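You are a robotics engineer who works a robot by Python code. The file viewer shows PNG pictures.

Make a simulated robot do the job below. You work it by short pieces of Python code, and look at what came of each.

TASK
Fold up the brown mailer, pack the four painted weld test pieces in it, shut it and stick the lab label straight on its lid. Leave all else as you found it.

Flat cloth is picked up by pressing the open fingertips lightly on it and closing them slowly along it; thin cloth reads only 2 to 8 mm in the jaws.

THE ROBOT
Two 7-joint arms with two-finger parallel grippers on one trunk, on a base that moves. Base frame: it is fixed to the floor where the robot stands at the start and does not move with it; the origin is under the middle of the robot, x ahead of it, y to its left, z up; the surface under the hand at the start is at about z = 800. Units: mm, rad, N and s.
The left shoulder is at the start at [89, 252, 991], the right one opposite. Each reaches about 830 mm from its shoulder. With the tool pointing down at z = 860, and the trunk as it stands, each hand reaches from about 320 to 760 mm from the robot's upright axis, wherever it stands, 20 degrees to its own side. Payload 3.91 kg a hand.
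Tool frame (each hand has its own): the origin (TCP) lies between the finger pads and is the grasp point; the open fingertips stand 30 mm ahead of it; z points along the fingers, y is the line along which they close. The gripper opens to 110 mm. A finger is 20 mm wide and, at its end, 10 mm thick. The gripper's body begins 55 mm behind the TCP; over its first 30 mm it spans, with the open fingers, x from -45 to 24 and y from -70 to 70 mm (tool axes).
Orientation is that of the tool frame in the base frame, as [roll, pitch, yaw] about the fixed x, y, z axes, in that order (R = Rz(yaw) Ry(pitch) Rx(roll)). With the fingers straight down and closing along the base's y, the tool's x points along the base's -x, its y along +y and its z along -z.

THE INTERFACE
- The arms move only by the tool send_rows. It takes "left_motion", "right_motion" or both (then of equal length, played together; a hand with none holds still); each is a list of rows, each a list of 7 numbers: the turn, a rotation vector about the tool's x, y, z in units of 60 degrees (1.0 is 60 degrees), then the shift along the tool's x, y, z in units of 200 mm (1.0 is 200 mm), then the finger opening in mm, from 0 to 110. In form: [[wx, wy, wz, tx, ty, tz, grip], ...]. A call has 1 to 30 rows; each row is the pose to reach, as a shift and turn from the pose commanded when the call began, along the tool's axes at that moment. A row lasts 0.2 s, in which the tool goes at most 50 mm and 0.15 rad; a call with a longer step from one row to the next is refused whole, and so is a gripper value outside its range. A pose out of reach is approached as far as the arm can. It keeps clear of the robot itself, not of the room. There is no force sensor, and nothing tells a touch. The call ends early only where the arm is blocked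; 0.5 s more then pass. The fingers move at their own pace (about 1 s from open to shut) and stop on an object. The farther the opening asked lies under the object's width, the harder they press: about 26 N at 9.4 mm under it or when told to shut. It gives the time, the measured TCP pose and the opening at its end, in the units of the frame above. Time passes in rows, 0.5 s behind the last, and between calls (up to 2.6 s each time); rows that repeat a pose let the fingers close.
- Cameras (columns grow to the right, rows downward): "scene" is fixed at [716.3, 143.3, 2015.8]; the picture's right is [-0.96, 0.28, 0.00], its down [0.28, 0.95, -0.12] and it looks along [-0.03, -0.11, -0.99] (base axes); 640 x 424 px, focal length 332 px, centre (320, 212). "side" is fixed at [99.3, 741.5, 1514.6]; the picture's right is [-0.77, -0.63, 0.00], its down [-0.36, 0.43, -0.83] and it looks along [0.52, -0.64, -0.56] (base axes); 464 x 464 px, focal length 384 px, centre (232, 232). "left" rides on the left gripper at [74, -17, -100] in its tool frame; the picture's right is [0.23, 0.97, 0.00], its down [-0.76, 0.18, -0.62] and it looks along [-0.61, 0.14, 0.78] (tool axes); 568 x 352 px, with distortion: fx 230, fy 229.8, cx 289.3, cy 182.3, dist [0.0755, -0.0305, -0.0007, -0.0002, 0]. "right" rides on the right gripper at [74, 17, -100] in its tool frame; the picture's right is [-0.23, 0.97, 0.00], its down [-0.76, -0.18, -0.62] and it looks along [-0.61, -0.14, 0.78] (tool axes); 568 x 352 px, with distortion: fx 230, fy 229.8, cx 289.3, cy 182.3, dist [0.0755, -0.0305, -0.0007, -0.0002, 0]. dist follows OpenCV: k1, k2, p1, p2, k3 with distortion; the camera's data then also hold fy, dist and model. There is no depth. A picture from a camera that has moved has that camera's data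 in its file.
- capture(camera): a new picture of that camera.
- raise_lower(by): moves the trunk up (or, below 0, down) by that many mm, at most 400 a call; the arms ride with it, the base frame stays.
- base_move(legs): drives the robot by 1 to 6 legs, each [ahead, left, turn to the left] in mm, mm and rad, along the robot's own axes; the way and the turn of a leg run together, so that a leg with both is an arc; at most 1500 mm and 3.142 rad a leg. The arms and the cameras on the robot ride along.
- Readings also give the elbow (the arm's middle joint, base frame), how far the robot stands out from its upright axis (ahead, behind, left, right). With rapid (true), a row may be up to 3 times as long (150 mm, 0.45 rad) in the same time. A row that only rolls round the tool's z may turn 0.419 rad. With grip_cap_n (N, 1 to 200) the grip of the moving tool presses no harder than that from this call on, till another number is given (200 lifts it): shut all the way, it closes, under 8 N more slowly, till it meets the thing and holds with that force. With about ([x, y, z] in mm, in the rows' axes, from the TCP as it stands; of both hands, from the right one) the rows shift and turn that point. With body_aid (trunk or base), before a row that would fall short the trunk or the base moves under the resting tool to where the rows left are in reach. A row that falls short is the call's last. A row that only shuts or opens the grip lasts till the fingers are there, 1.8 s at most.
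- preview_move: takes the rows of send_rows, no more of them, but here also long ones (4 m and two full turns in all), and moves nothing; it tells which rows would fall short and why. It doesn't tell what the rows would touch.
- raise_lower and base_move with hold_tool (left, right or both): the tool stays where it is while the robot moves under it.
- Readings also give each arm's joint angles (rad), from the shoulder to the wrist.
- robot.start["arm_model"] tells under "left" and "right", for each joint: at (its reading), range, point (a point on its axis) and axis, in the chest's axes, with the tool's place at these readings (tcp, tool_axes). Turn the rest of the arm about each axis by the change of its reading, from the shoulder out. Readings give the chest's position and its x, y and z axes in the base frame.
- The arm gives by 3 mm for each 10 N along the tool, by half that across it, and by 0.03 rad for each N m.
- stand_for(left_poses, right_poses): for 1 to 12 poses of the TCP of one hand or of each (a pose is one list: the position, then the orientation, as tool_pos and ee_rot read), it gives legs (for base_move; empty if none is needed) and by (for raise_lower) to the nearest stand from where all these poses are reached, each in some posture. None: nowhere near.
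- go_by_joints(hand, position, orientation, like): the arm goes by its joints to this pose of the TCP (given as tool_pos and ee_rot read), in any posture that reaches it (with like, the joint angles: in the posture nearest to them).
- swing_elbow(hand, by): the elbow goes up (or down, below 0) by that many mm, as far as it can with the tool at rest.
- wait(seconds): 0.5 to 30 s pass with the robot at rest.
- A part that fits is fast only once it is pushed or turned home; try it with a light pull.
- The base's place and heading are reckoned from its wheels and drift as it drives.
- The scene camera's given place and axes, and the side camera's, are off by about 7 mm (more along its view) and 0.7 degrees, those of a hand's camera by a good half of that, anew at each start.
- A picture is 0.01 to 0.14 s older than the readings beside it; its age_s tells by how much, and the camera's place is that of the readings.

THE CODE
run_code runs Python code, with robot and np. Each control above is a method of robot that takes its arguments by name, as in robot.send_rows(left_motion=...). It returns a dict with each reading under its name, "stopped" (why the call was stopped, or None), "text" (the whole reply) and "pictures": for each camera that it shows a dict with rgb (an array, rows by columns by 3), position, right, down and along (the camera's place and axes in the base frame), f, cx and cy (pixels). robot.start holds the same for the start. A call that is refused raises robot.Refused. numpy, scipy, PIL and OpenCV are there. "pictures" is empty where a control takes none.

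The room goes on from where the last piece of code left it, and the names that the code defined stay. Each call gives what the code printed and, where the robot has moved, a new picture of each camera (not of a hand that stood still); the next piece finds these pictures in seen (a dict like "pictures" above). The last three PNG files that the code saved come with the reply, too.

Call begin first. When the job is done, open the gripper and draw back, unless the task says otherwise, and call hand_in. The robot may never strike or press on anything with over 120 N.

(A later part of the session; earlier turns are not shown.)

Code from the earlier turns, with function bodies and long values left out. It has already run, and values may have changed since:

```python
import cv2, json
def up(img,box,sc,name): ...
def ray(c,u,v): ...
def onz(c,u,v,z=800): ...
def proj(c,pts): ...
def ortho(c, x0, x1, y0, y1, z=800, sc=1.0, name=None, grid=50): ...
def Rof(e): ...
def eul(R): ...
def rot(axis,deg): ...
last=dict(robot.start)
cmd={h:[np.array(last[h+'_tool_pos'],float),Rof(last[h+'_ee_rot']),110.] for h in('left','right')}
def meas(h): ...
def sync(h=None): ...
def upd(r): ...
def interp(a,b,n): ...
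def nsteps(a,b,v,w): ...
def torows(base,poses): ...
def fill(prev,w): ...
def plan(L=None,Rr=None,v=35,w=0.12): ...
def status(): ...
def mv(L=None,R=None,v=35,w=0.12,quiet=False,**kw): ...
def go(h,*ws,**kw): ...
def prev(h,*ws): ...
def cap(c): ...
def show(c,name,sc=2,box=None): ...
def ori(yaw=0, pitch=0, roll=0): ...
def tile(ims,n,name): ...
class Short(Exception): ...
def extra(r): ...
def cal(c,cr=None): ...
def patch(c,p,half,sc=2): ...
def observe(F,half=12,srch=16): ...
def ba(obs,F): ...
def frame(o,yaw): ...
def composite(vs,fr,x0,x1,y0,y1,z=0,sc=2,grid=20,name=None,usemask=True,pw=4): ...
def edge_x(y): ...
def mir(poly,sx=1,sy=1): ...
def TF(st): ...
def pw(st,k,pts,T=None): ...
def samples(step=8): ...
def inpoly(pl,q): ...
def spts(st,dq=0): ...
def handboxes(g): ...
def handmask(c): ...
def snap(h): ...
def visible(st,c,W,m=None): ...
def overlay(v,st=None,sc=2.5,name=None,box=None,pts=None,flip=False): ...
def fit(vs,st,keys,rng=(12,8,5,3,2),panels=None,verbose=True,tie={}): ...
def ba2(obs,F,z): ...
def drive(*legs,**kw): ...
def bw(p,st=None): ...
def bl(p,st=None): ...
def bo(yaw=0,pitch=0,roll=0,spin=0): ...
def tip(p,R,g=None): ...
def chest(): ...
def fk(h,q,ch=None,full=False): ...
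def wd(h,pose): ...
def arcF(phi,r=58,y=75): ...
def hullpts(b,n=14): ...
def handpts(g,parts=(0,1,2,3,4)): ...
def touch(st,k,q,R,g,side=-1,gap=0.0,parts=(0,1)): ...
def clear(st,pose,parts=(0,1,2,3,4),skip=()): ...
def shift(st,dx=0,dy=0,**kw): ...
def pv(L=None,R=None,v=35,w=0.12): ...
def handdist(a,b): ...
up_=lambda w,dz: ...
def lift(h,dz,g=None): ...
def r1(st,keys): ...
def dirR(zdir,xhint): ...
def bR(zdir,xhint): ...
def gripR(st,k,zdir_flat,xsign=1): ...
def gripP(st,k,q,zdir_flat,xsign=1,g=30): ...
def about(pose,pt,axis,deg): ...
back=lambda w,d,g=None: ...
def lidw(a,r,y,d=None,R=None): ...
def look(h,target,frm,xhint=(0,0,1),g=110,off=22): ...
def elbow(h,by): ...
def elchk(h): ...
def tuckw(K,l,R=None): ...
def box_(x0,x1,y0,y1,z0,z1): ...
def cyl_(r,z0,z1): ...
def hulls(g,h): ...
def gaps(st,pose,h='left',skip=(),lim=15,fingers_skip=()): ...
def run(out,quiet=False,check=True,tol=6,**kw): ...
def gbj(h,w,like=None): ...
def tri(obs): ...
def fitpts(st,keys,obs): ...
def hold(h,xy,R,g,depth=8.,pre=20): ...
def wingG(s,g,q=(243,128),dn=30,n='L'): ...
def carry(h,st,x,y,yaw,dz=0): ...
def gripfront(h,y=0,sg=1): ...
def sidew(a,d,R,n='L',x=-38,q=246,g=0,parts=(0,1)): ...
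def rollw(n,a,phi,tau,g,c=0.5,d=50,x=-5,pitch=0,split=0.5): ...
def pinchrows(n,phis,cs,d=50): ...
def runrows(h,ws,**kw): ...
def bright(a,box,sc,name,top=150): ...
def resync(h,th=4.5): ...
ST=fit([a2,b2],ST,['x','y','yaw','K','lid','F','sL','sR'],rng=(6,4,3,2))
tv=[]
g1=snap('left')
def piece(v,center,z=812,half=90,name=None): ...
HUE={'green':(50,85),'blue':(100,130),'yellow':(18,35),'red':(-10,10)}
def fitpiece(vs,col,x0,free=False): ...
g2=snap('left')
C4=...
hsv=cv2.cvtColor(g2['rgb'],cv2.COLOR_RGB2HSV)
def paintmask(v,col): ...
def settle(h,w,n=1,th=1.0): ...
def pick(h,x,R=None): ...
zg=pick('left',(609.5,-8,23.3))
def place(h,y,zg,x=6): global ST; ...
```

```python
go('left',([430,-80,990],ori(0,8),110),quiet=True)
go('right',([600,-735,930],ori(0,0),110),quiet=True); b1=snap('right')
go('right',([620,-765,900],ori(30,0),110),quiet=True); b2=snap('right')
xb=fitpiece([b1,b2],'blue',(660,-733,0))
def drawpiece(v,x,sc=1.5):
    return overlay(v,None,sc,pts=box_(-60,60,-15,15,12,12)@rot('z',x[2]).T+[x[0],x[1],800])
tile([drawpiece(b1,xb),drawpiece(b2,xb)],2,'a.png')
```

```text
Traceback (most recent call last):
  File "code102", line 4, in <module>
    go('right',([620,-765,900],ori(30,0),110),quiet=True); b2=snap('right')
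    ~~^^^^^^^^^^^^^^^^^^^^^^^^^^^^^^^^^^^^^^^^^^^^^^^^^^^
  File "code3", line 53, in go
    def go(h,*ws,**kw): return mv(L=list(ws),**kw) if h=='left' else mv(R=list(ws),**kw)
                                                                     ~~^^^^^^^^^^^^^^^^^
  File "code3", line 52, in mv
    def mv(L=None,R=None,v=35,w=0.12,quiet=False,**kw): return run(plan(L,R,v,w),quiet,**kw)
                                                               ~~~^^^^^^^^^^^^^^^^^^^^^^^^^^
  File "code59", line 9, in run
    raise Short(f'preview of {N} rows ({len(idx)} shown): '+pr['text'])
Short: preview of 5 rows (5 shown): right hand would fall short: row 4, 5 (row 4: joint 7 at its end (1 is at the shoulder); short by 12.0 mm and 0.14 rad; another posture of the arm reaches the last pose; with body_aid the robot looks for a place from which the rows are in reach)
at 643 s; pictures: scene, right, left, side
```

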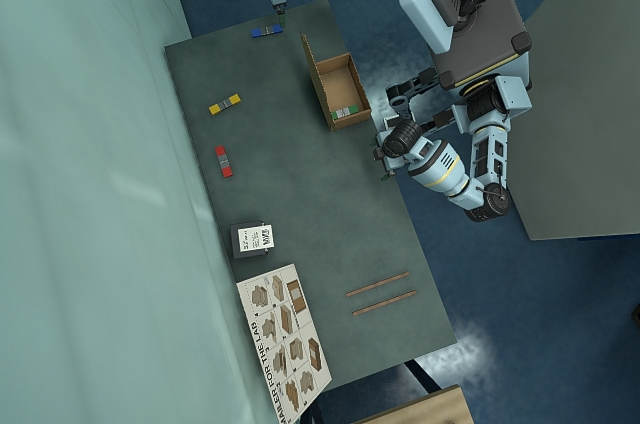

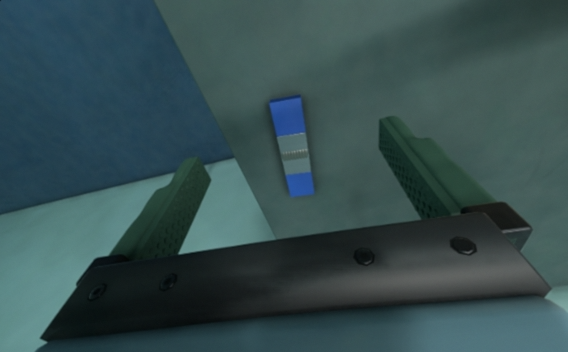

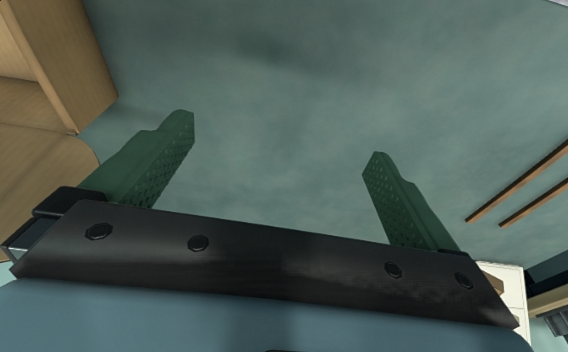

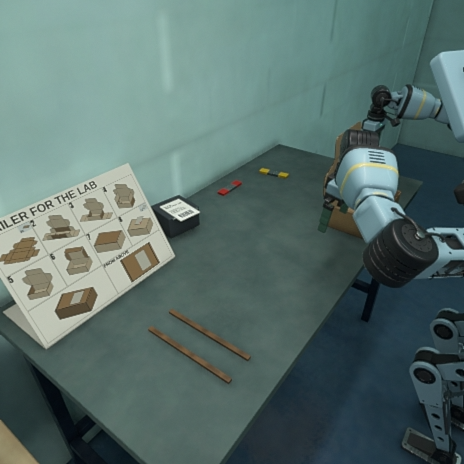

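```python
go('right',([620,-700,900],ori(-30,0),110),quiet=True); b2=snap('right')
xb=fitpiece([b1,b2],'blue',(660,-733,0))
def drawpiece(v,x,sc=1.5):
    return overlay(v,None,sc,pts=box_(-60,60,-15,15,12,12)@rot('z',x[2]).T+[x[0],x[1],800])
tile([drawpiece(b1,xb,1.2),drawpiece(b2,xb,1.2)],2,'a.png')
w=(np.array([xb[0],xb[1],832.]),ori(xb[2],0),62); print(wd('right',w)); pv(R=[up_(w,70),w,up_(w,130)])
```

```text
blue 4 [ 635.3 -790.1  -70.7] 8.81
595.5600513243633
12 every row is in reach
at 646 s; pictures: scene, right, side, a.png
```

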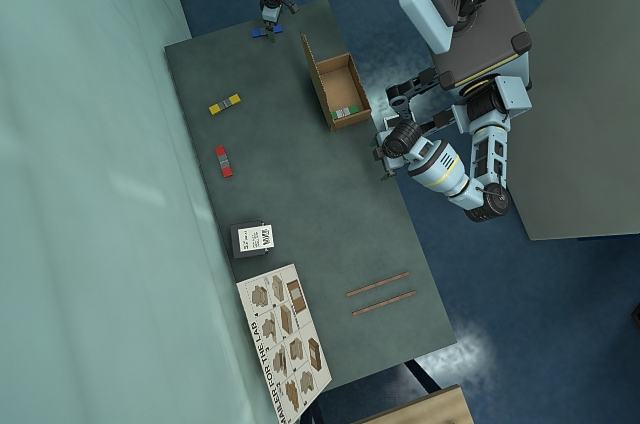

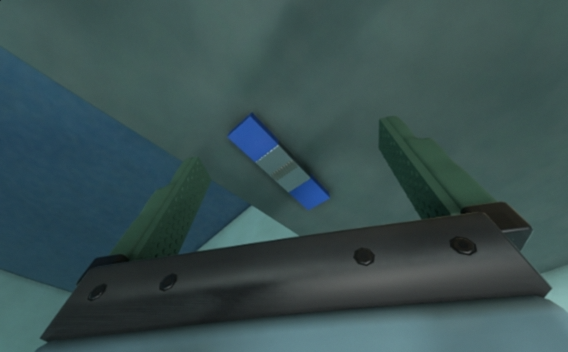

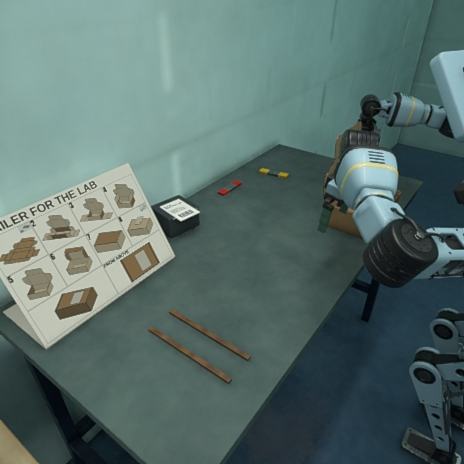

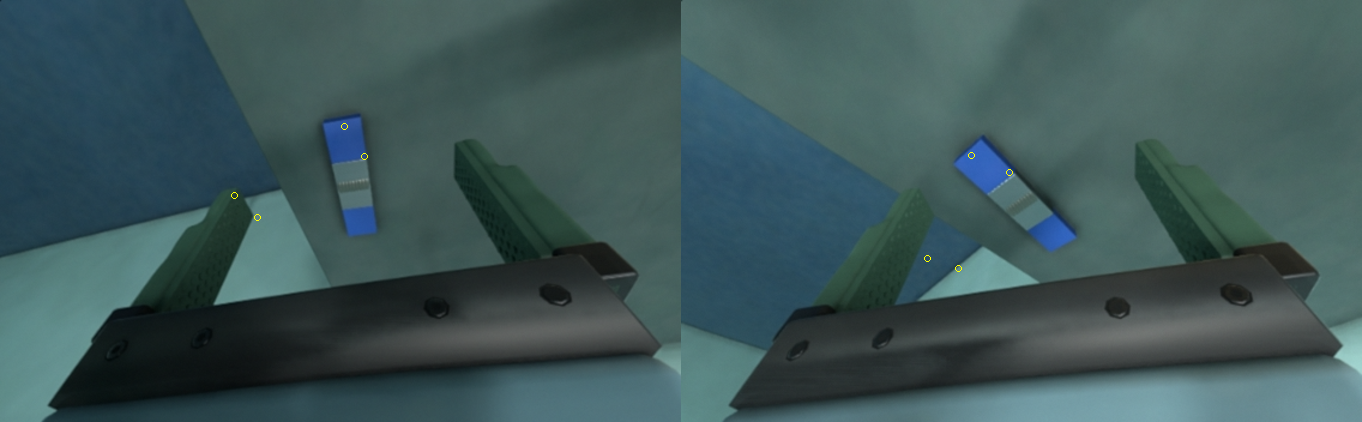

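```python
HUE['blue']=(108,130)
xb=fitpiece([b1,b2],'blue',(660,-733,0))
C4=np.array([onz(cal(b1),*a,812) for a in((270,103),(300,99),(314,195),(290,197))]); print(C4.mean(0),np.linalg.norm(C4-np.roll(C4,1,0),axis=1))
if np.hypot(*(C4.mean(0)[:2]-xb[:2]))<5:
    zb=pick('right',xb)
```

```text
blue 4 [ 658.1 -743.5   -3.3] 1.34
[ 656.779 -743.106  812.   ] [117.974  27.781 118.471  29.787]
gap 29.7 tcp [ 658.1 -743.9  832.7]
gap 29.7
at 655 s; pictures: scene, right, side
```

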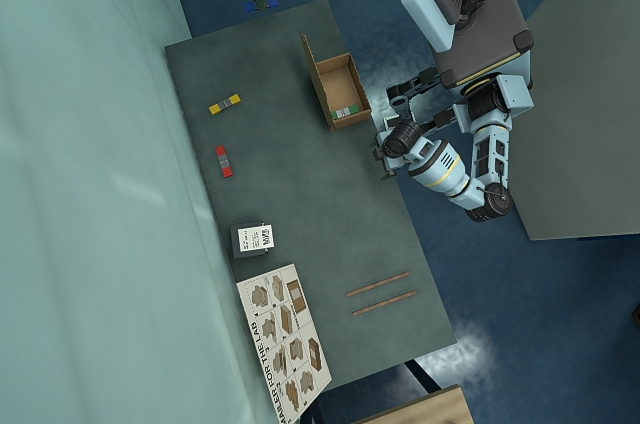

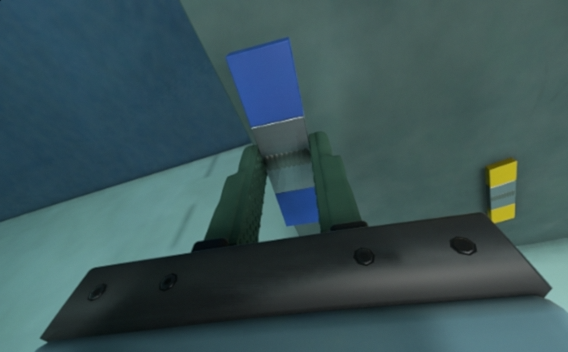

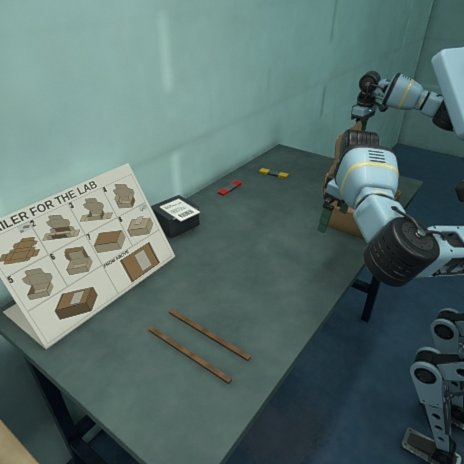

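```python
go('right',([450,-700,970],ori(0,0),0),v=25,quiet=True)
place('right',-66,zb)
go('right',([440,-680,1000],ori(0,10),110),quiet=True)
go('left',([380,-60,1000],ori(0,10),110),quiet=True)
def driveto(x,y,hd):
    X,Y,H=last['robot x, y, heading']; d=rot('z',-np.degrees(H))@[x-X,y-Y,0]; dh=np.radians(hd)-H
    if abs(dh)>0.02: return drive([d[0],d[1],0],[0,0,dh])
    return drive([d[0],d[1],0])
driveto(-20,-610,20)
print(last['stands out'],meas('left')[0],meas('right')[0])
```

```text
fit n 182 med 0.24 {'x': (np.float64(459.1), np.float64(0.1)), 'y': (np.float64(-402.0), np.float64(0.1)), 'yaw': (np.float64(3.0), np.float64(0.1))}
place err [-0.406  0.057  1.5  ]
base [-16.7, -600.5, 0.354] None []
[497.0, 319.0, 629.0, 596.0] [ 244.6 -151.   998. ] [ 517.  -713.8 1001.5]
at 675 s; pictures: scene, right, left, side
```

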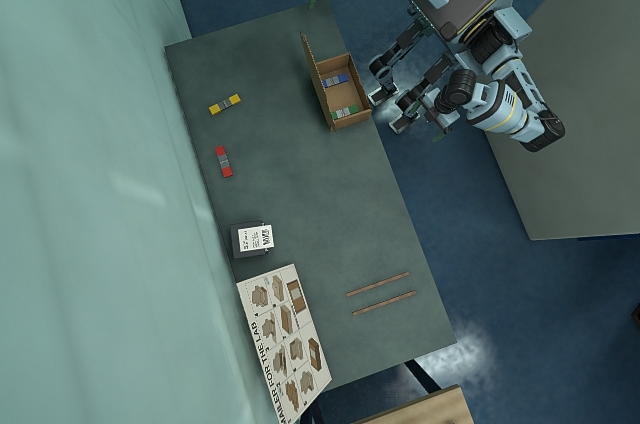

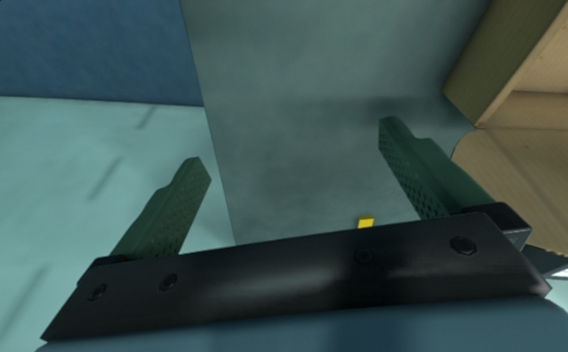

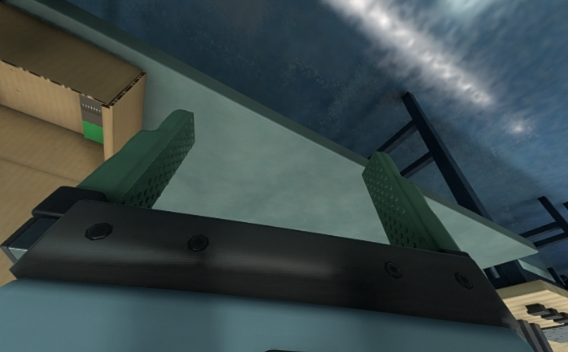

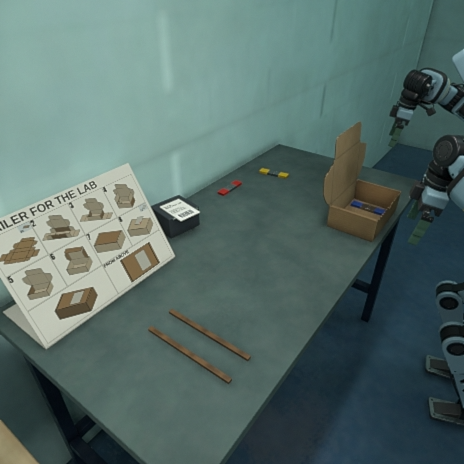

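```python
driveto(120,-600,20.3)
go('right',([760,-620,960],ori(10,15),110),quiet=True); y1=snap('right'); print(last['right_elbow'])
go('right',([835,-510,920],ori(12,15),110),quiet=True); y2=snap('right'); print(last['right_elbow'])
xy=fitpiece([y1,y2],'yellow',(895,-495,12))
tile([drawpiece(y1,xy,1.2),drawpiece(y2,xy,1.2)],2,'a.png')
```

```text
base [120.9, -602.7, 0.354] None []
[600.0, -910.5, 1082.4]
[616.0, -774.3, 1064.3]
yellow 4 [ 891.2 -483.1   12.8] 1.3
at 679 s; pictures: scene, right, left, side, a.png
```

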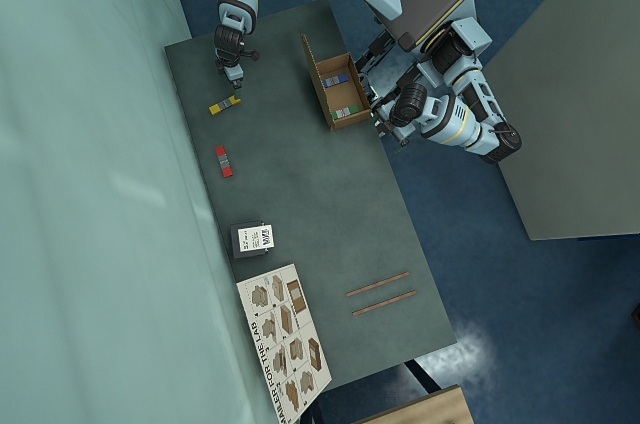

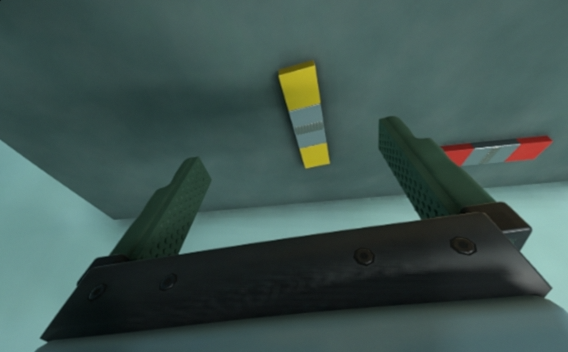

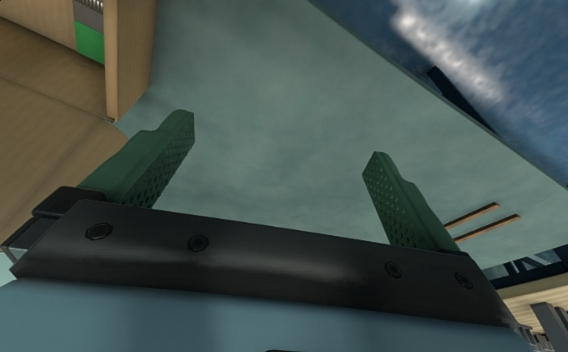

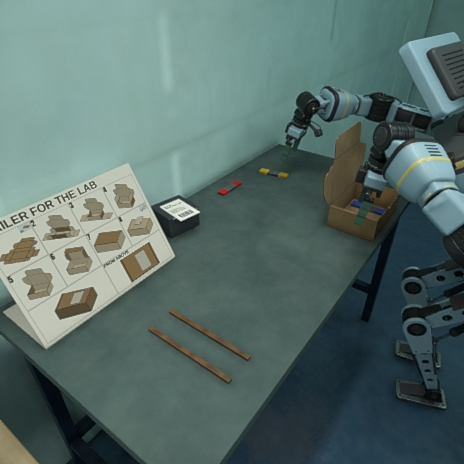

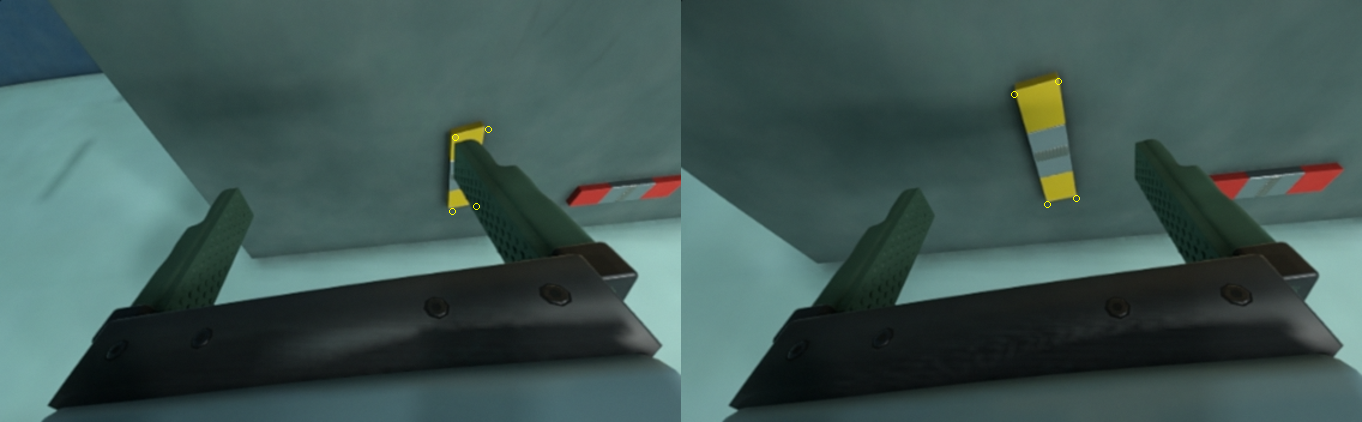

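```python
xy=fitpiece([y2],'yellow',xy)
zy=pick('right',xy,ori(xy[2],15))
go('right',([770,-680,975],ori(12,15),0),([640,-730,985],ori(15,15),0),v=25,quiet=True)
print(last['right_finger_gap'])
driveto(-30,-600,20.3)
X,Y,H=last['robot x, y, heading']; drive([0,0,-H]); print(meas('right')[0],meas('left')[0],last['right_finger_gap'])
```

```text
yellow 2 [ 891.1 -483.    12.8] 0.58
gap 29.7 tcp [ 883.3 -485.3  834.9]
Traceback (most recent call last):
  File "code100", line 19, in pick
    z=meas(h)[0][2]; go(h,up_(cmd[h],40),v=12,quiet=True); go(h,up_(cmd[h],100),v=25,quiet=True); print('gap',last[h+'_finger_gap']); return z
                                                           ~~^^^^^^^^^^^^^^^^^^^^^^^^^^^^^^^^^^^
  File "code3", line 53, in go
    def go(h,*ws,**kw): return mv(L=list(ws),**kw) if h=='left' else mv(R=list(ws),**kw)
                                                                     ~~^^^^^^^^^^^^^^^^^
  File "code3", line 52, in mv
    def mv(L=None,R=None,v=35,w=0.12,quiet=False,**kw): return run(plan(L,R,v,w),quiet,**kw)
                                                               ~~~^^^^^^^^^^^^^^^^^^^^^^^^^^
  File "code59", line 9, in run
    raise Short(f'preview of {N} rows ({len(idx)} shown): '+pr['text'])
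Short: preview of 4 rows (4 shown): right hand would fall short: row 4 (row 4: the arm is stretched; short by 9.0 mm and 0.0 rad; no clear posture reaches the last pose from here; it does with the base 100.0 mm ahead and 0.0 to the left; it does with the tool turned by [0.436, -0.279, 0.087] rad about the base axes; with body_aid the robot looks for a place from which the rows are in reach)
at 686 s; pictures: scene, right, side
```

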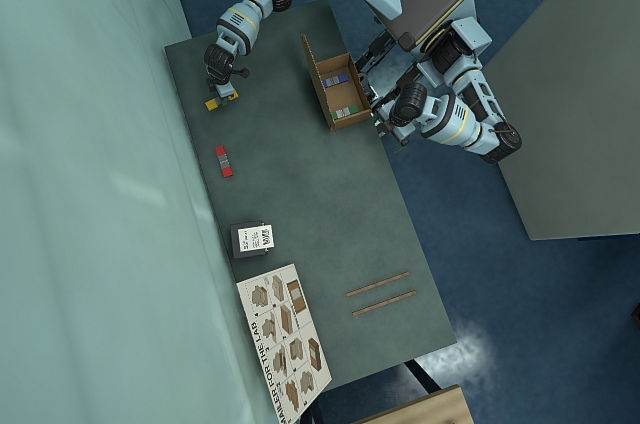

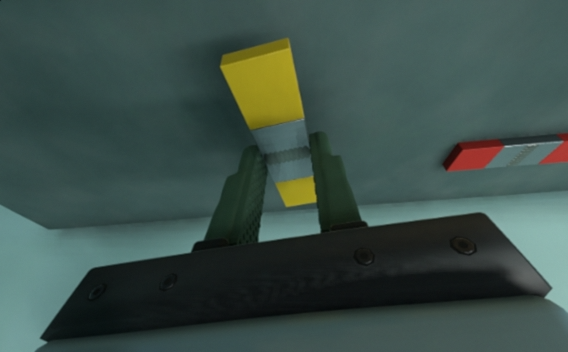

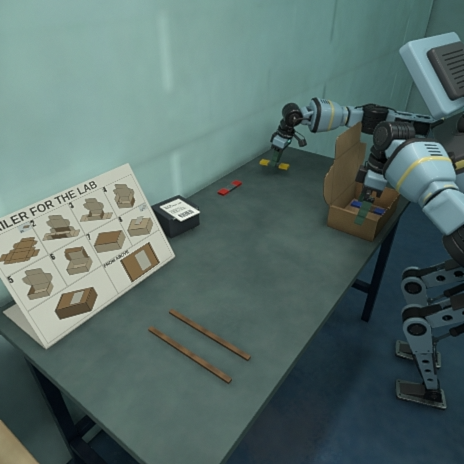

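```python
import inspect
status()
print(ST)
```

```text
left: p=[ 383.6 -150.7  999.1] err=[ 1.1 -0.3 -0.4] rerr=[0. 0. 0.] gap=109.7 q=[2.677, 1.274, -1.555, 2.206, -1.29, 1.775, -2.18] el=[104.6, -7.8, 1080.0]
 right: p=[ 884.  -485.   875.8] err=[-0.102  0.228  1.281] rerr=[ 0.1 -0.2  0.1] gap=29.6 q=[2.231, 0.094, -1.557, 0.532, -1.703, 1.407, -2.56] el=[595.2, -696.7, 1042.4]
{'F': np.float64(90.55491405846978), 'K': 87, 'lid': -3, 'tuck': np.float64(-0.06794493412640452), 'eFL': 90, 'eKL': 90, 'wL': np.float64(4.757437988400914), 'sL': np.float64(89.28679731947493), 'rL': 92, 'iL': 87, 'eFR': 90, 'eKR': 90, 'wR': np.float64(3.917310673024208), 'sR': np.float64(88.42756153444796), 'rR': 92, 'iR': 87, 'x': np.float64(459.07676551932536), 'y': np.float64(-401.9592573100837), 'z': 801.5, 'yaw': np.float64(2.9855714600544623), 'pit': 0.0, 'rol': 0.0}
at 686 s; pictures: none, as the robot has not moved
```

```python
go('right',([770,-680,975],ori(12,15),0),([640,-730,985],ori(15,15),0),v=25)
driveto(-30,-600,20.3)
status(); print(last['robot x, y, heading'])
```

```text
left: p=[ 383.4 -150.6  999. ] err=[ 0.9 -0.2 -0.5] rerr=[-0.   0.1  0. ] gap=109.7 q=[2.669, 1.278, -1.562, 2.211, -1.297, 1.766, -2.182] el=[103.5, -10.5, 1084.4]
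 right: p=[ 637.9 -730.5  984.9] err=[-2.1 -0.5 -0.1] rerr=[ 0.1 -0.2  0.2] gap=29.6 q=[2.457, 1.161, -1.403, 2.203, -1.461, 1.738, -1.998] el=[534.4, -1030.8, 1074.2]
base [-30.2, -596.7, 0.361] None []
 left: p=[ 231.2 -146.5  999.5] err=[0. 0. 0.] rerr=[0. 0. 0.] gap=109.7 q=[2.669, 1.276, -1.562, 2.211, -1.297, 1.766, -2.182] el=[-49.7, -7.8, 1084.8]
 right: p=[ 490.  -725.4  984.6] err=[0. 0. 0.] rerr=[0. 0. 0.] gap=29.6 q=[2.457, 1.157, -1.403, 2.199, -1.459, 1.74, -1.997] el=[384.3, -1025.7, 1078.5]
[-30.2, -596.7, 0.361]
at 692 s; pictures: scene, right, left, side
```

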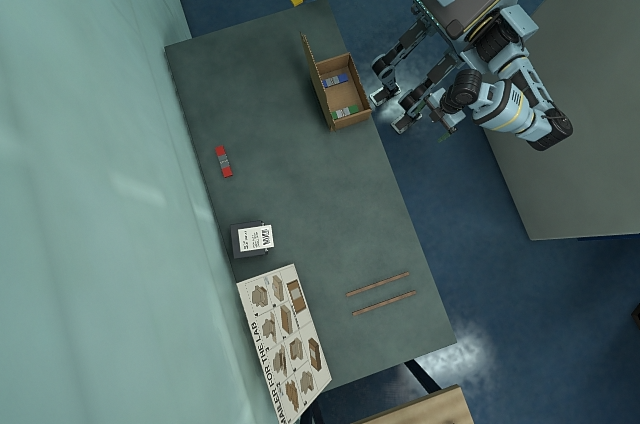

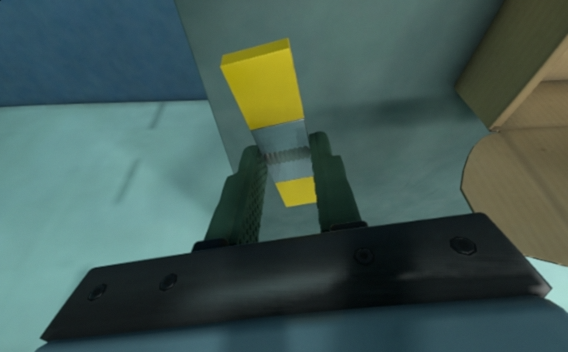

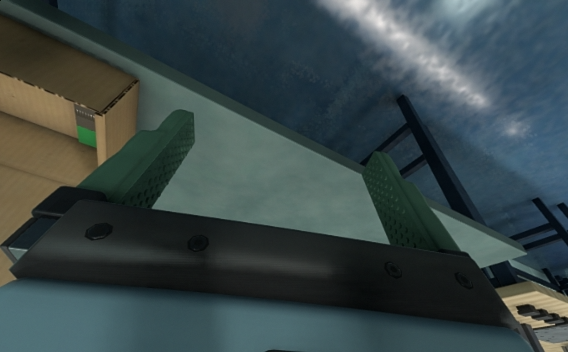

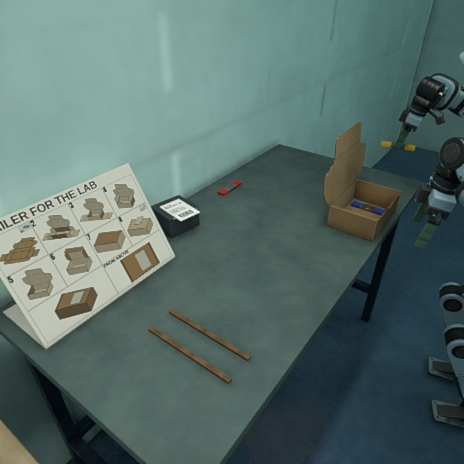

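```python
drive([0,0,-last['robot x, y, heading'][2]])
driveto(-40,-390,0)
status(); print(last['robot x, y, heading'])
R=bo(0,15)
print(wd('right',tip([-25,-22,135],R,0)), wd('right',tip([6,-22,0],R,0)))
print(gaps(ST,tip([6,-22,5],R,35),'right'),gaps(ST,tip([6,-22,60],R,35),'right'),gaps(ST,tip([6,-22,130],R,35),'right'))
```

```text
base [-30.2, -601.7, -0.006] None []
base [-43.4, -393.5, -0.011] None []
 left: p=[366.3 -62.6 999.2] err=[0. 0. 0.] rerr=[0. 0. 0.] gap=109.7 q=[2.669, 1.276, -1.562, 2.211, -1.297, 1.766, -2.182] el=[156.0, 169.5, 1086.1]
 right: p=[ 398.5 -694.   984.4] err=[0. 0. 0.] rerr=[0. 0. 0.] gap=29.6 q=[2.457, 1.157, -1.403, 2.199, -1.459, 1.74, -1.998] el=[190.2, -938.1, 1074.9]
[-43.4, -393.5, -0.011]
420.3381387923786 429.07181222623785
{'base': 1.0, 'table': 3.9} {} {}
at 696 s; pictures: scene, right, left, side
```

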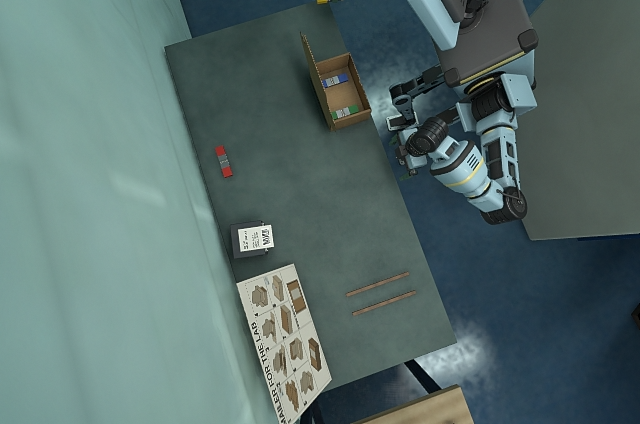

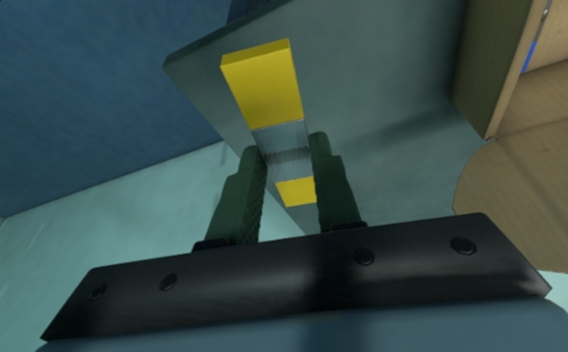

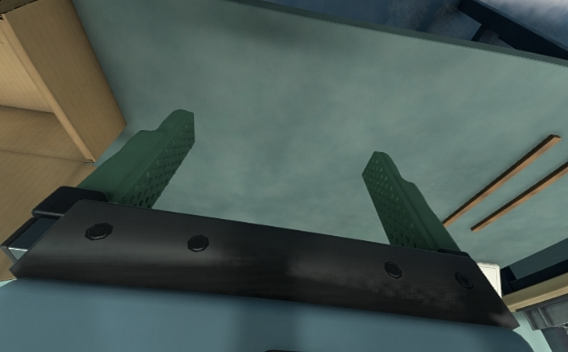

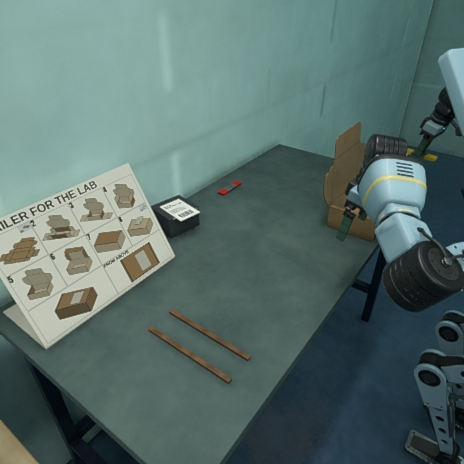

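```python
R=bo(0,15)
go('right',tip([-60,-150,150],R,0),tip([-25,-22,135],R,0),v=25,quiet=True)
a=snap('right'); st=fit([a],ST,['x','y','yaw'],rng=(14,8,6,4,3,2),panels=['base','F','sL','sR','iL','iR','rL','rR','K'])
print({k:round(float(st[k]),1) for k in ('x','y','yaw')})
overlay(a,st,2.5,'a.png'); status()
```

```text
fit n 171 med 0.25 {'x': (np.float64(457.1), np.float64(0.1)), 'y': (np.float64(-399.1), np.float64(0.1)), 'yaw': (np.float64(3.2), np.float64(0.1))}
{'x': 457.1, 'y': -399.1, 'yaw': 3.2}
 left: p=[366.  -61.6 999.2] err=[-0.3  1.   0. ] rerr=[-0.  -0.1  0. ] gap=109.7 q=[2.658, 1.279, -1.569, 2.217, -1.307, 1.756, -2.182] el=[152.0, 170.9, 1087.3]
 right: p=[ 428.8 -424.5  965.7] err=[1.297 1.136 0.222] rerr=[ 0.   0.2 -0.1] gap=29.6 q=[2.417, 0.353, -1.473, 1.899, -1.546, 1.649, -1.651] el=[352.2, -732.9, 1110.8]
at 699 s; pictures: scene, right, side, a.png
```

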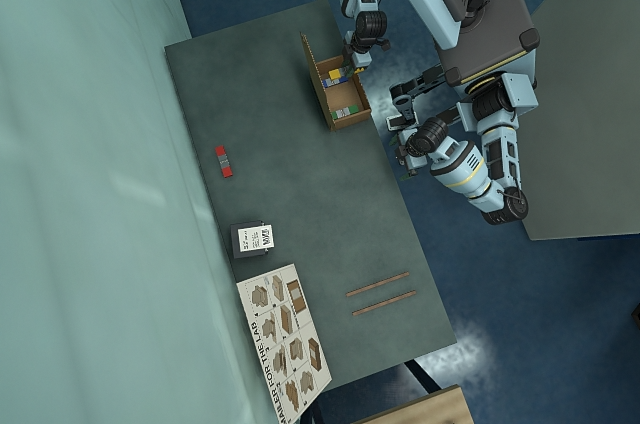

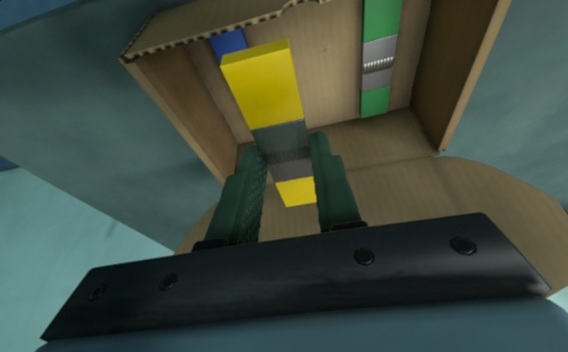

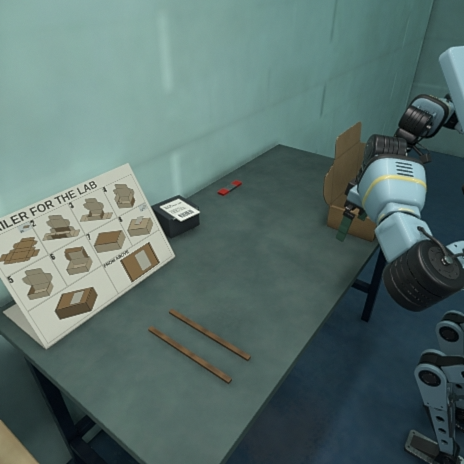

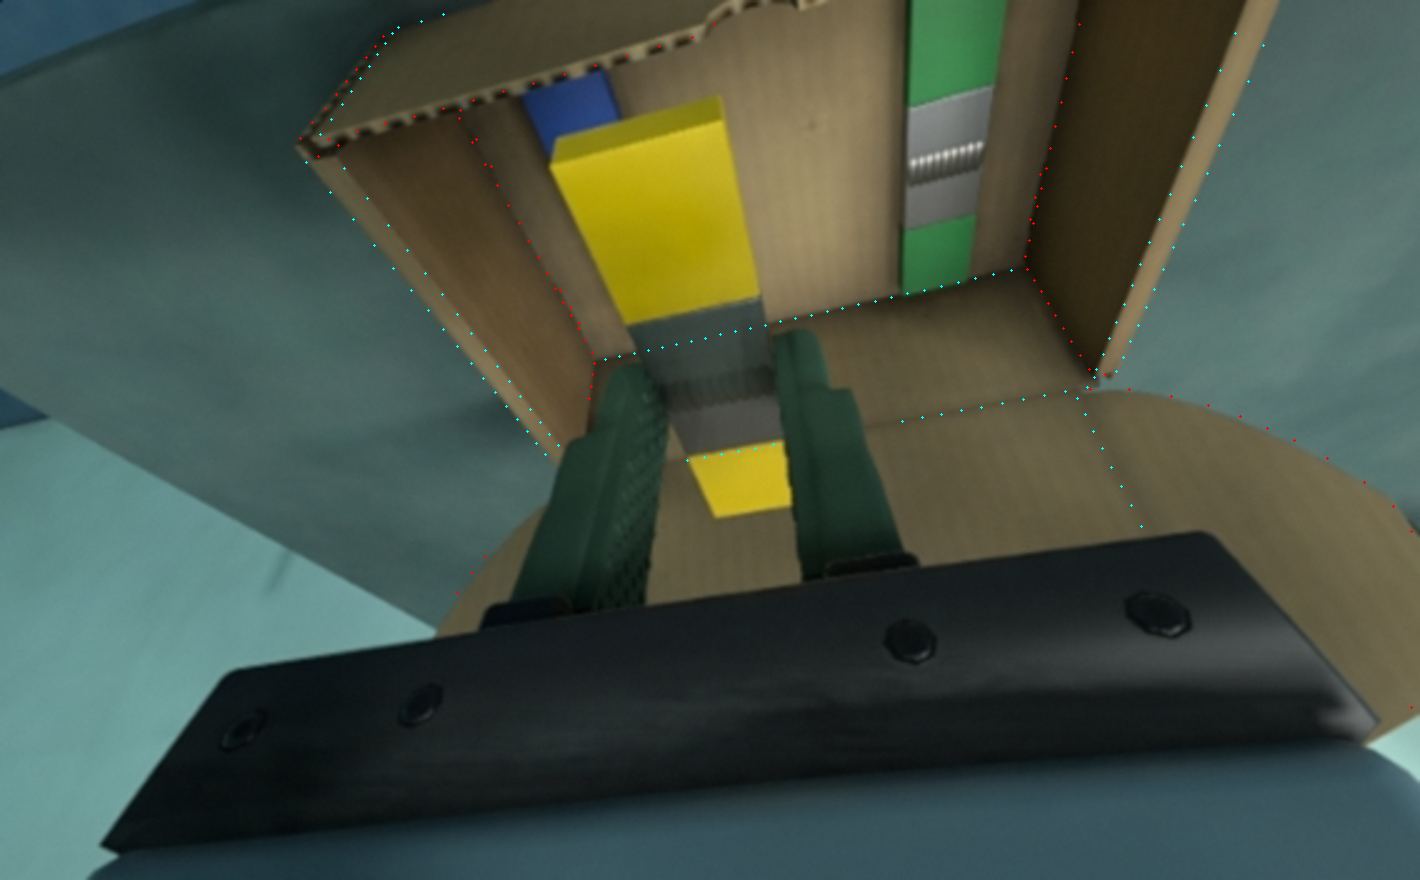

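```python
ST=st
c=cal(a); zt=meas('right')[0][2]-22.9
for u,v in ((552,163),(723,118),(716,517),(790,507)): print(bl(onz(c,u/2.5,v/2.5,zt)))
print('tip',bl(meas('right')[0]+30*meas('right')[1][:,2]))
print(fitpiece([a],'green',(*bw([6,66,0])[:2],ST['yaw'])) if False else '')
for u,v in ((903,294),(968,282),(909,107),(992,88)): print('g',bl(onz(c,u/2.5,v/2.5,815)))
```

```text
[-85.478 -37.561 141.3  ]
[-85.373  -8.86  141.3  ]
[ 31.741 -38.136 141.3  ]
[ 33.042 -13.893 141.3  ]
tip [-22.031 -23.807 135.201]

g [66.291 51.811 13.5  ]
g [67.805 81.446 13.5  ]
g [-17.406  51.392  13.5  ]
g [-15.96   79.834  13.5  ]
at 699 s; pictures: none, as the robot has not moved
```

```python
h='right'; R=bo(0,15); w=tip([6,-21,0],R,0); w[0][2]=834.9+3
go(h,up_(w,125),quiet=True); o=settle(h,up_(w,22)); go(h,(w[0]+o,R,0),v=6,quiet=True); print('place err',meas(h)[0]-w[0])
go(h,(None,None,35),quiet=True); go(h,up_(cmd[h],25),v=10,quiet=True); go(h,up_(cmd[h],85),quiet=True)
go(h,tip([-50,-21,140],bo(0,5),110),quiet=True)
a=snap(h); overlay(a,ST,2,'a.png'); status()
```

```text
place err [0.749 1.268 0.8  ]
 left: p=[365.9 -61.4 998.8] err=[-0.4  1.2 -0.4] rerr=[0. 0. 0.] gap=109.7 q=[2.646, 1.285, -1.578, 2.222, -1.318, 1.745, -2.183] el=[153.8, 170.2, 1091.0]
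 right: p=[ 406.7 -422.6  969.4] err=[ 0.92   0.405 -1.986] rerr=[ 0.1 -0.2  0.2] gap=110.3 q=[2.382, 0.335, -1.435, 1.854, -1.4, 1.698, -1.669] el=[353.6, -726.1, 1108.0]
at 707 s; pictures: scene, right, side, a.png
```

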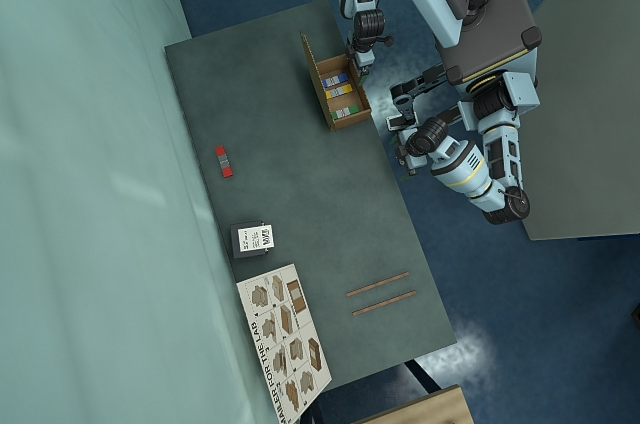

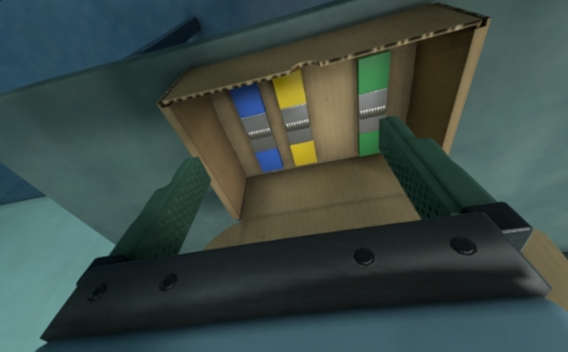

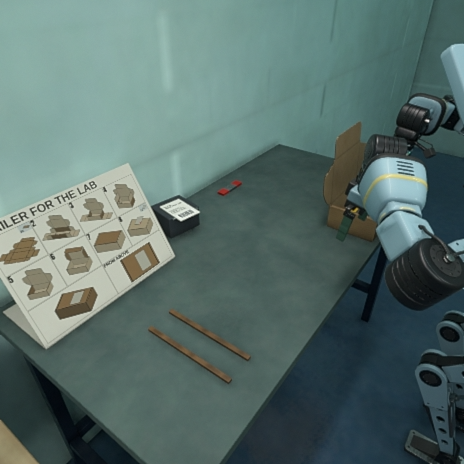

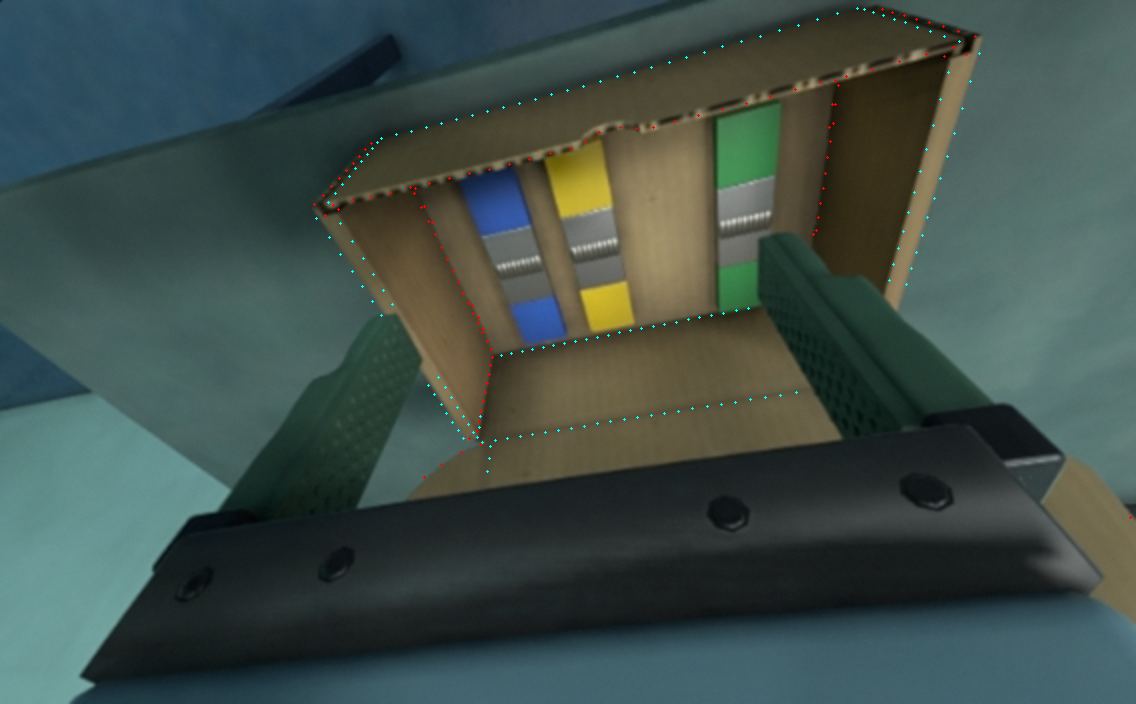

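```python
go('right',([330,-600,1010],ori(-10,5),110),([270,-760,1010],ori(-25,5),110),v=35,quiet=True)
s=seen['scene']
for u,v in ((165,46),(200,165),(236,290)): print(onz(s,u,v,800))
for u,v in ((216,147),(225,146),(233,176),(224,178)): print(onz(s,u,v,812))
print({k:v for k,v in last.items() if k not in('pictures','text')})
import scipy.spatial.transform as sst
def rpy(R): return list(sst.Rotation.from_matrix(R).as_euler('xyz'))
for yw in (-90,90):
    print(yw,robot.stand_for(left_poses=[[955,-270,833]+rpy(ori(yw,0)),[955,-270,880]+rpy(ori(yw,0))])['text'][:400])
status()
```

```text
[1077.587 -793.877  800.   ]
[1058.824 -291.298  800.   ]
[1043.427  190.862  800.   ]
[ 981.733 -337.402  812.   ]
[ 948.492 -331.808  812.   ]
[ 948.121 -212.647  812.   ]
[ 981.922 -214.57   812.   ]
{'stopped': None, 'time': 709.8, 'left_tool_pos': [365.6, -61.5, 999.3], 'left_ee_rot': [-3.139, 0.172, 3.133], 'left_finger_gap': 109.7, 'left_joint angles': [2.644, 1.285, -1.58, 2.224, -1.321, 1.742, -2.183], 'left_elbow': [150.1, 172.8, 1091.6], 'right_tool_pos': [269.5, -761.5, 1012.4], 'right_ee_rot': [3.137, 0.087, 2.703], 'right_finger_gap': 110.3, 'right_joint angles': [2.454, 1.491, -1.206, 2.382, -1.136, 1.97, -1.735], 'right_elbow': [83.2, -972.2, 1062.2], 'trunk travel left (down, up)': [-296.0, 219.0], 'robot x, y, heading': [-43.4, -393.2, -0.009], 'stands out': [440.0, 316.0, 630.0, 650.0], 'chest position': [23.1, -390.4, 1046.4], 'chest axes': [[0.8313, -0.005, -0.5557], [0.006, 1.0, 0.0], [0.5557, -0.0034, 0.8314]], 'arm_model': {'left': {'at': [2.61346, 0.40963, -1.24878, 1.74184, 2.05914, -1.9518, 1.49278], 'range': [[-1.15192, 2.96706], [-0.40143, 2.56563], [-2.56563, 2.56563], [0.03491, 2.51327], [-2.86234, 2.86234], [-2.00713, 2.00713], [-3.00197, 3.00197]], 'point':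 [[20.0, 182.0, 0.0], [20.0, 252.0, 0.0], [66.2, 291.8, 79.1], [171.4, 358.4, 278.2], [168.8, 274.8, 337.9], [135.3, 81.6, 409.8], [167.8, 81.5, 365.4]], 'axis': [[0.0, -1.0, 0.0], [-0.8637, 0.0, 0.504], [-0.4623, -0.3983, -0.7923], [0.8828, -0.2904, -0.3692], [0.1605, 0.9252, -0.3439], [-0.804, -0.0796, -0.5893], [-0.5912, 0.0005, 0.8065]], 'slides': [False, False, False, False, False, False, False], 'tcp': [247.6, 81.5, 256.6], 'tool_axes': [[-0.8065, -0.0017, -0.5912], [-0.001, 1.0, -0.0014], [0.5912, -0.0005, -0.8065]]}, 'right': {'at': [2.91819, 0.8704, -1.40586, 1.93889, -0.821, 2.00992, -1.85738], 'range': [[-1.15192, 2.96706], [-0.40143, 2.56563], [-2.56563, 2.56563], [0.03491, 2.51327], [-2.86234, 2.86234], [-2.00713, 2.00713], [-3.00197, 3.00197]], 'point': [[20.0, -182.0, 0.0], [20.0, -252.0, 0.0], [34.3, -328.3, 62.7], [67.7, -487.4, 232.3], [67.4, -416.6, 306.8], [58.0, -235.2, 410.0], [90.5, -235.2, 365.6]], 'axis': [[0.0, -1.0, 0.0], [0.9751, 0.0, -0.2216], [0.1428, -0.7646, 0.6285], [-0.9897, -0.1058, 0.0962], [-0.0448, 0.8682, 0.4941], [-0.7739, 0.2826, -0.5668], [0.5909, -0.0001, -0.8068]], 'slides': [False, False, False, False, False, False, False], 'tcp': [170.3, -235.2, 256.7], 'tool_axes': [[-0.8068, 0.0, -0.5909], [0.0001, 1.0, -0.0001], [0.5909, -0.0001, -0.8068]]}}, "left joints allow a turn about the tool's z of": [0.698, -5.061], 'taken': '', 'left hand out of reach, approached as far as the arm can': 'row 1', "right joints allow a turn about the tool's z of": [4.712, -1.222], 'stopped in row 5 (left hand)': 'the arm was blocked; the commanded pose is now the measured one'}
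-90 legs: [[225.0, 75.0, 0.0], [0.0, 0.0, -1.047]]
by: 100.0
90 legs: [[225.0, 75.0, 0.0], [0.0, 0.0, -1.047]]
by: 100.0
 left: p=[365.6 -61.5 999.3] err=[-0.7  1.1  0.1] rerr=[-0.  -0.1  0. ] gap=109.7 q=[2.644, 1.285, -1.58, 2.224, -1.321, 1.742, -2.183] el=[150.1, 172.8, 1091.6]
 right: p=[ 269.5 -761.5 1012.4] err=[-0.5 -1.5  2.4] rerr=[ 0.2 -0.1 -0.1] gap=110.3 q=[2.454, 1.491, -1.206, 2.382, -1.136, 1.97, -1.735] el=[83.2, -972.2, 1062.2]
at 710 s; pictures: scene, right, side
```

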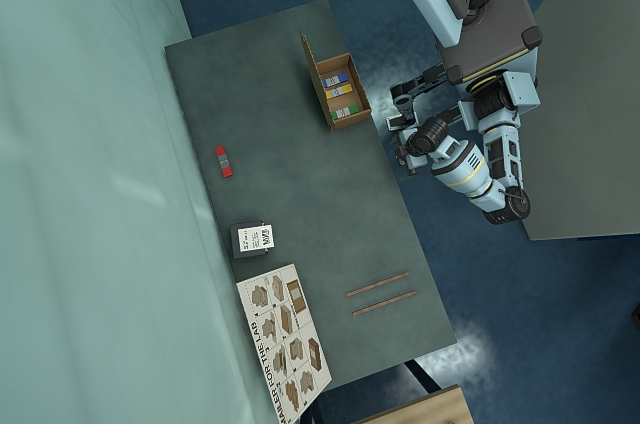

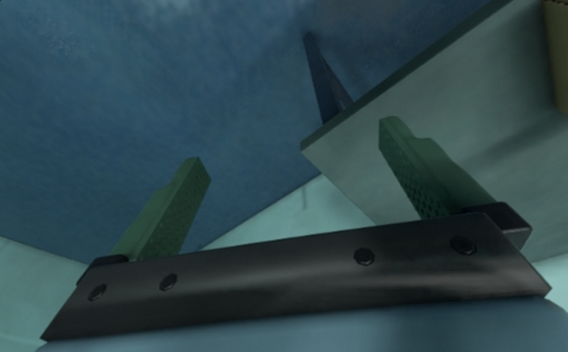

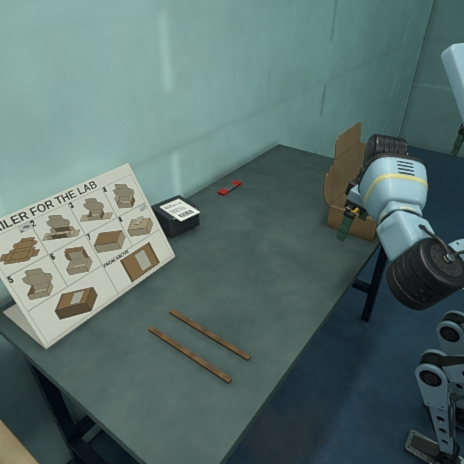

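```python
driveto(-43,-275,0)
driveto(140,-275,0)
status(); print(last['stands out'])
```

```text
base [-40.0, -274.8, -0.004] None []
base [132.6, -273.5, -0.003] None []
 left: p=[541.5  57.4 999.1] err=[0. 0. 0.] rerr=[0. 0. 0.] gap=109.7 q=[2.644, 1.285, -1.58, 2.224, -1.321, 1.742, -2.183] el=[325.9, 285.3, 1093.2]
 right: p=[ 447.  -642.8 1011.9] err=[0. 0. 0.] rerr=[0. 0. 0.] gap=110.3 q=[2.456, 1.487, -1.206, 2.382, -1.136, 1.972, -1.731] el=[264.0, -856.2, 1060.8]
[441.0, 316.0, 630.0, 650.0]
at 713 s; pictures: scene, right, left, side
```

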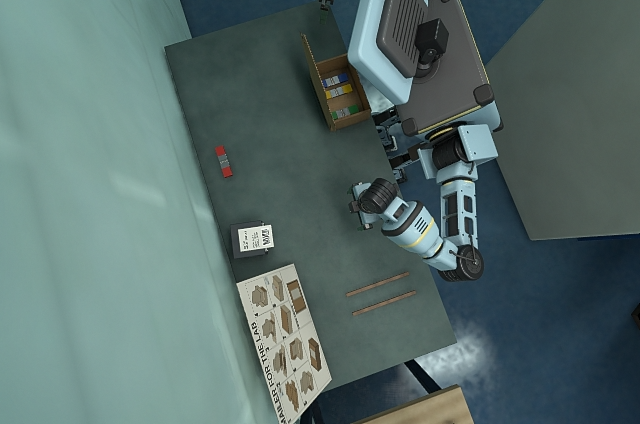

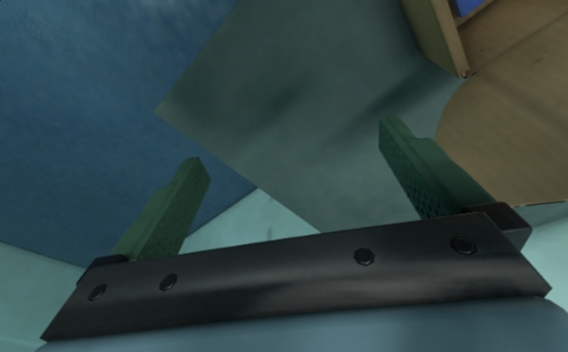

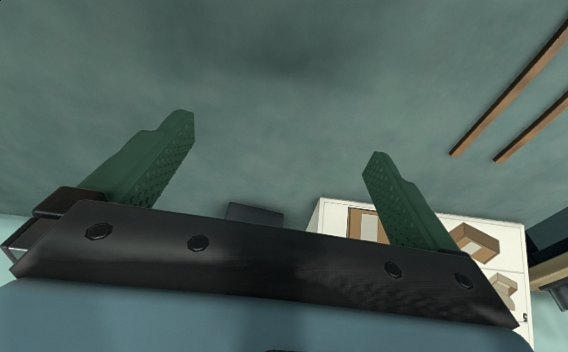

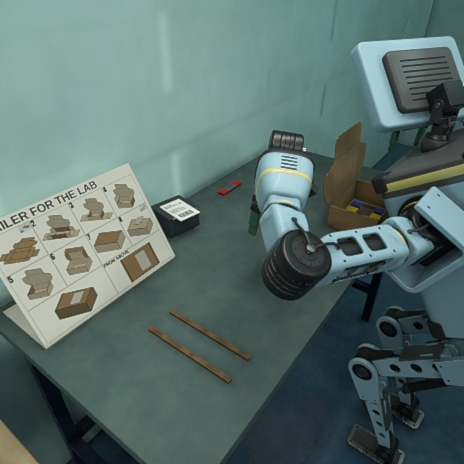

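```python
resync('left')
go('left',([690,40,990],ori(0,50),110),v=30,quiet=True); l1=snap('left')
go('left',([720,100,1000],ori(-20,45),110),v=30,quiet=True); l2=snap('left')
import PIL.Image as I
I.fromarray(l1['rgb']).resize((568*3,352*3),I.LANCZOS).save('a.png'); I.fromarray(l2['rgb']).resize((568*3,352*3),I.LANCZOS).save('b.png')
status()
```

```text
left: p=[718.3  98.3 998.8] err=[-1.7 -1.7 -1.2] rerr=[-0.   0.1 -0.3] gap=109.7 q=[2.391, 1.306, -1.545, 1.892, -1.641, 1.03, -2.85] el=[331.2, 291.2, 1061.0]
 right: p=[ 446.8 -642.8 1012.2] err=[-0.2  0.   0.3] rerr=[-0.  -0.1  0. ] gap=110.3 q=[2.456, 1.487, -1.206, 2.382, -1.136, 1.972, -1.731] el=[263.2, -855.9, 1061.4]
at 717 s; pictures: scene, left, side, a.png, b.png
```

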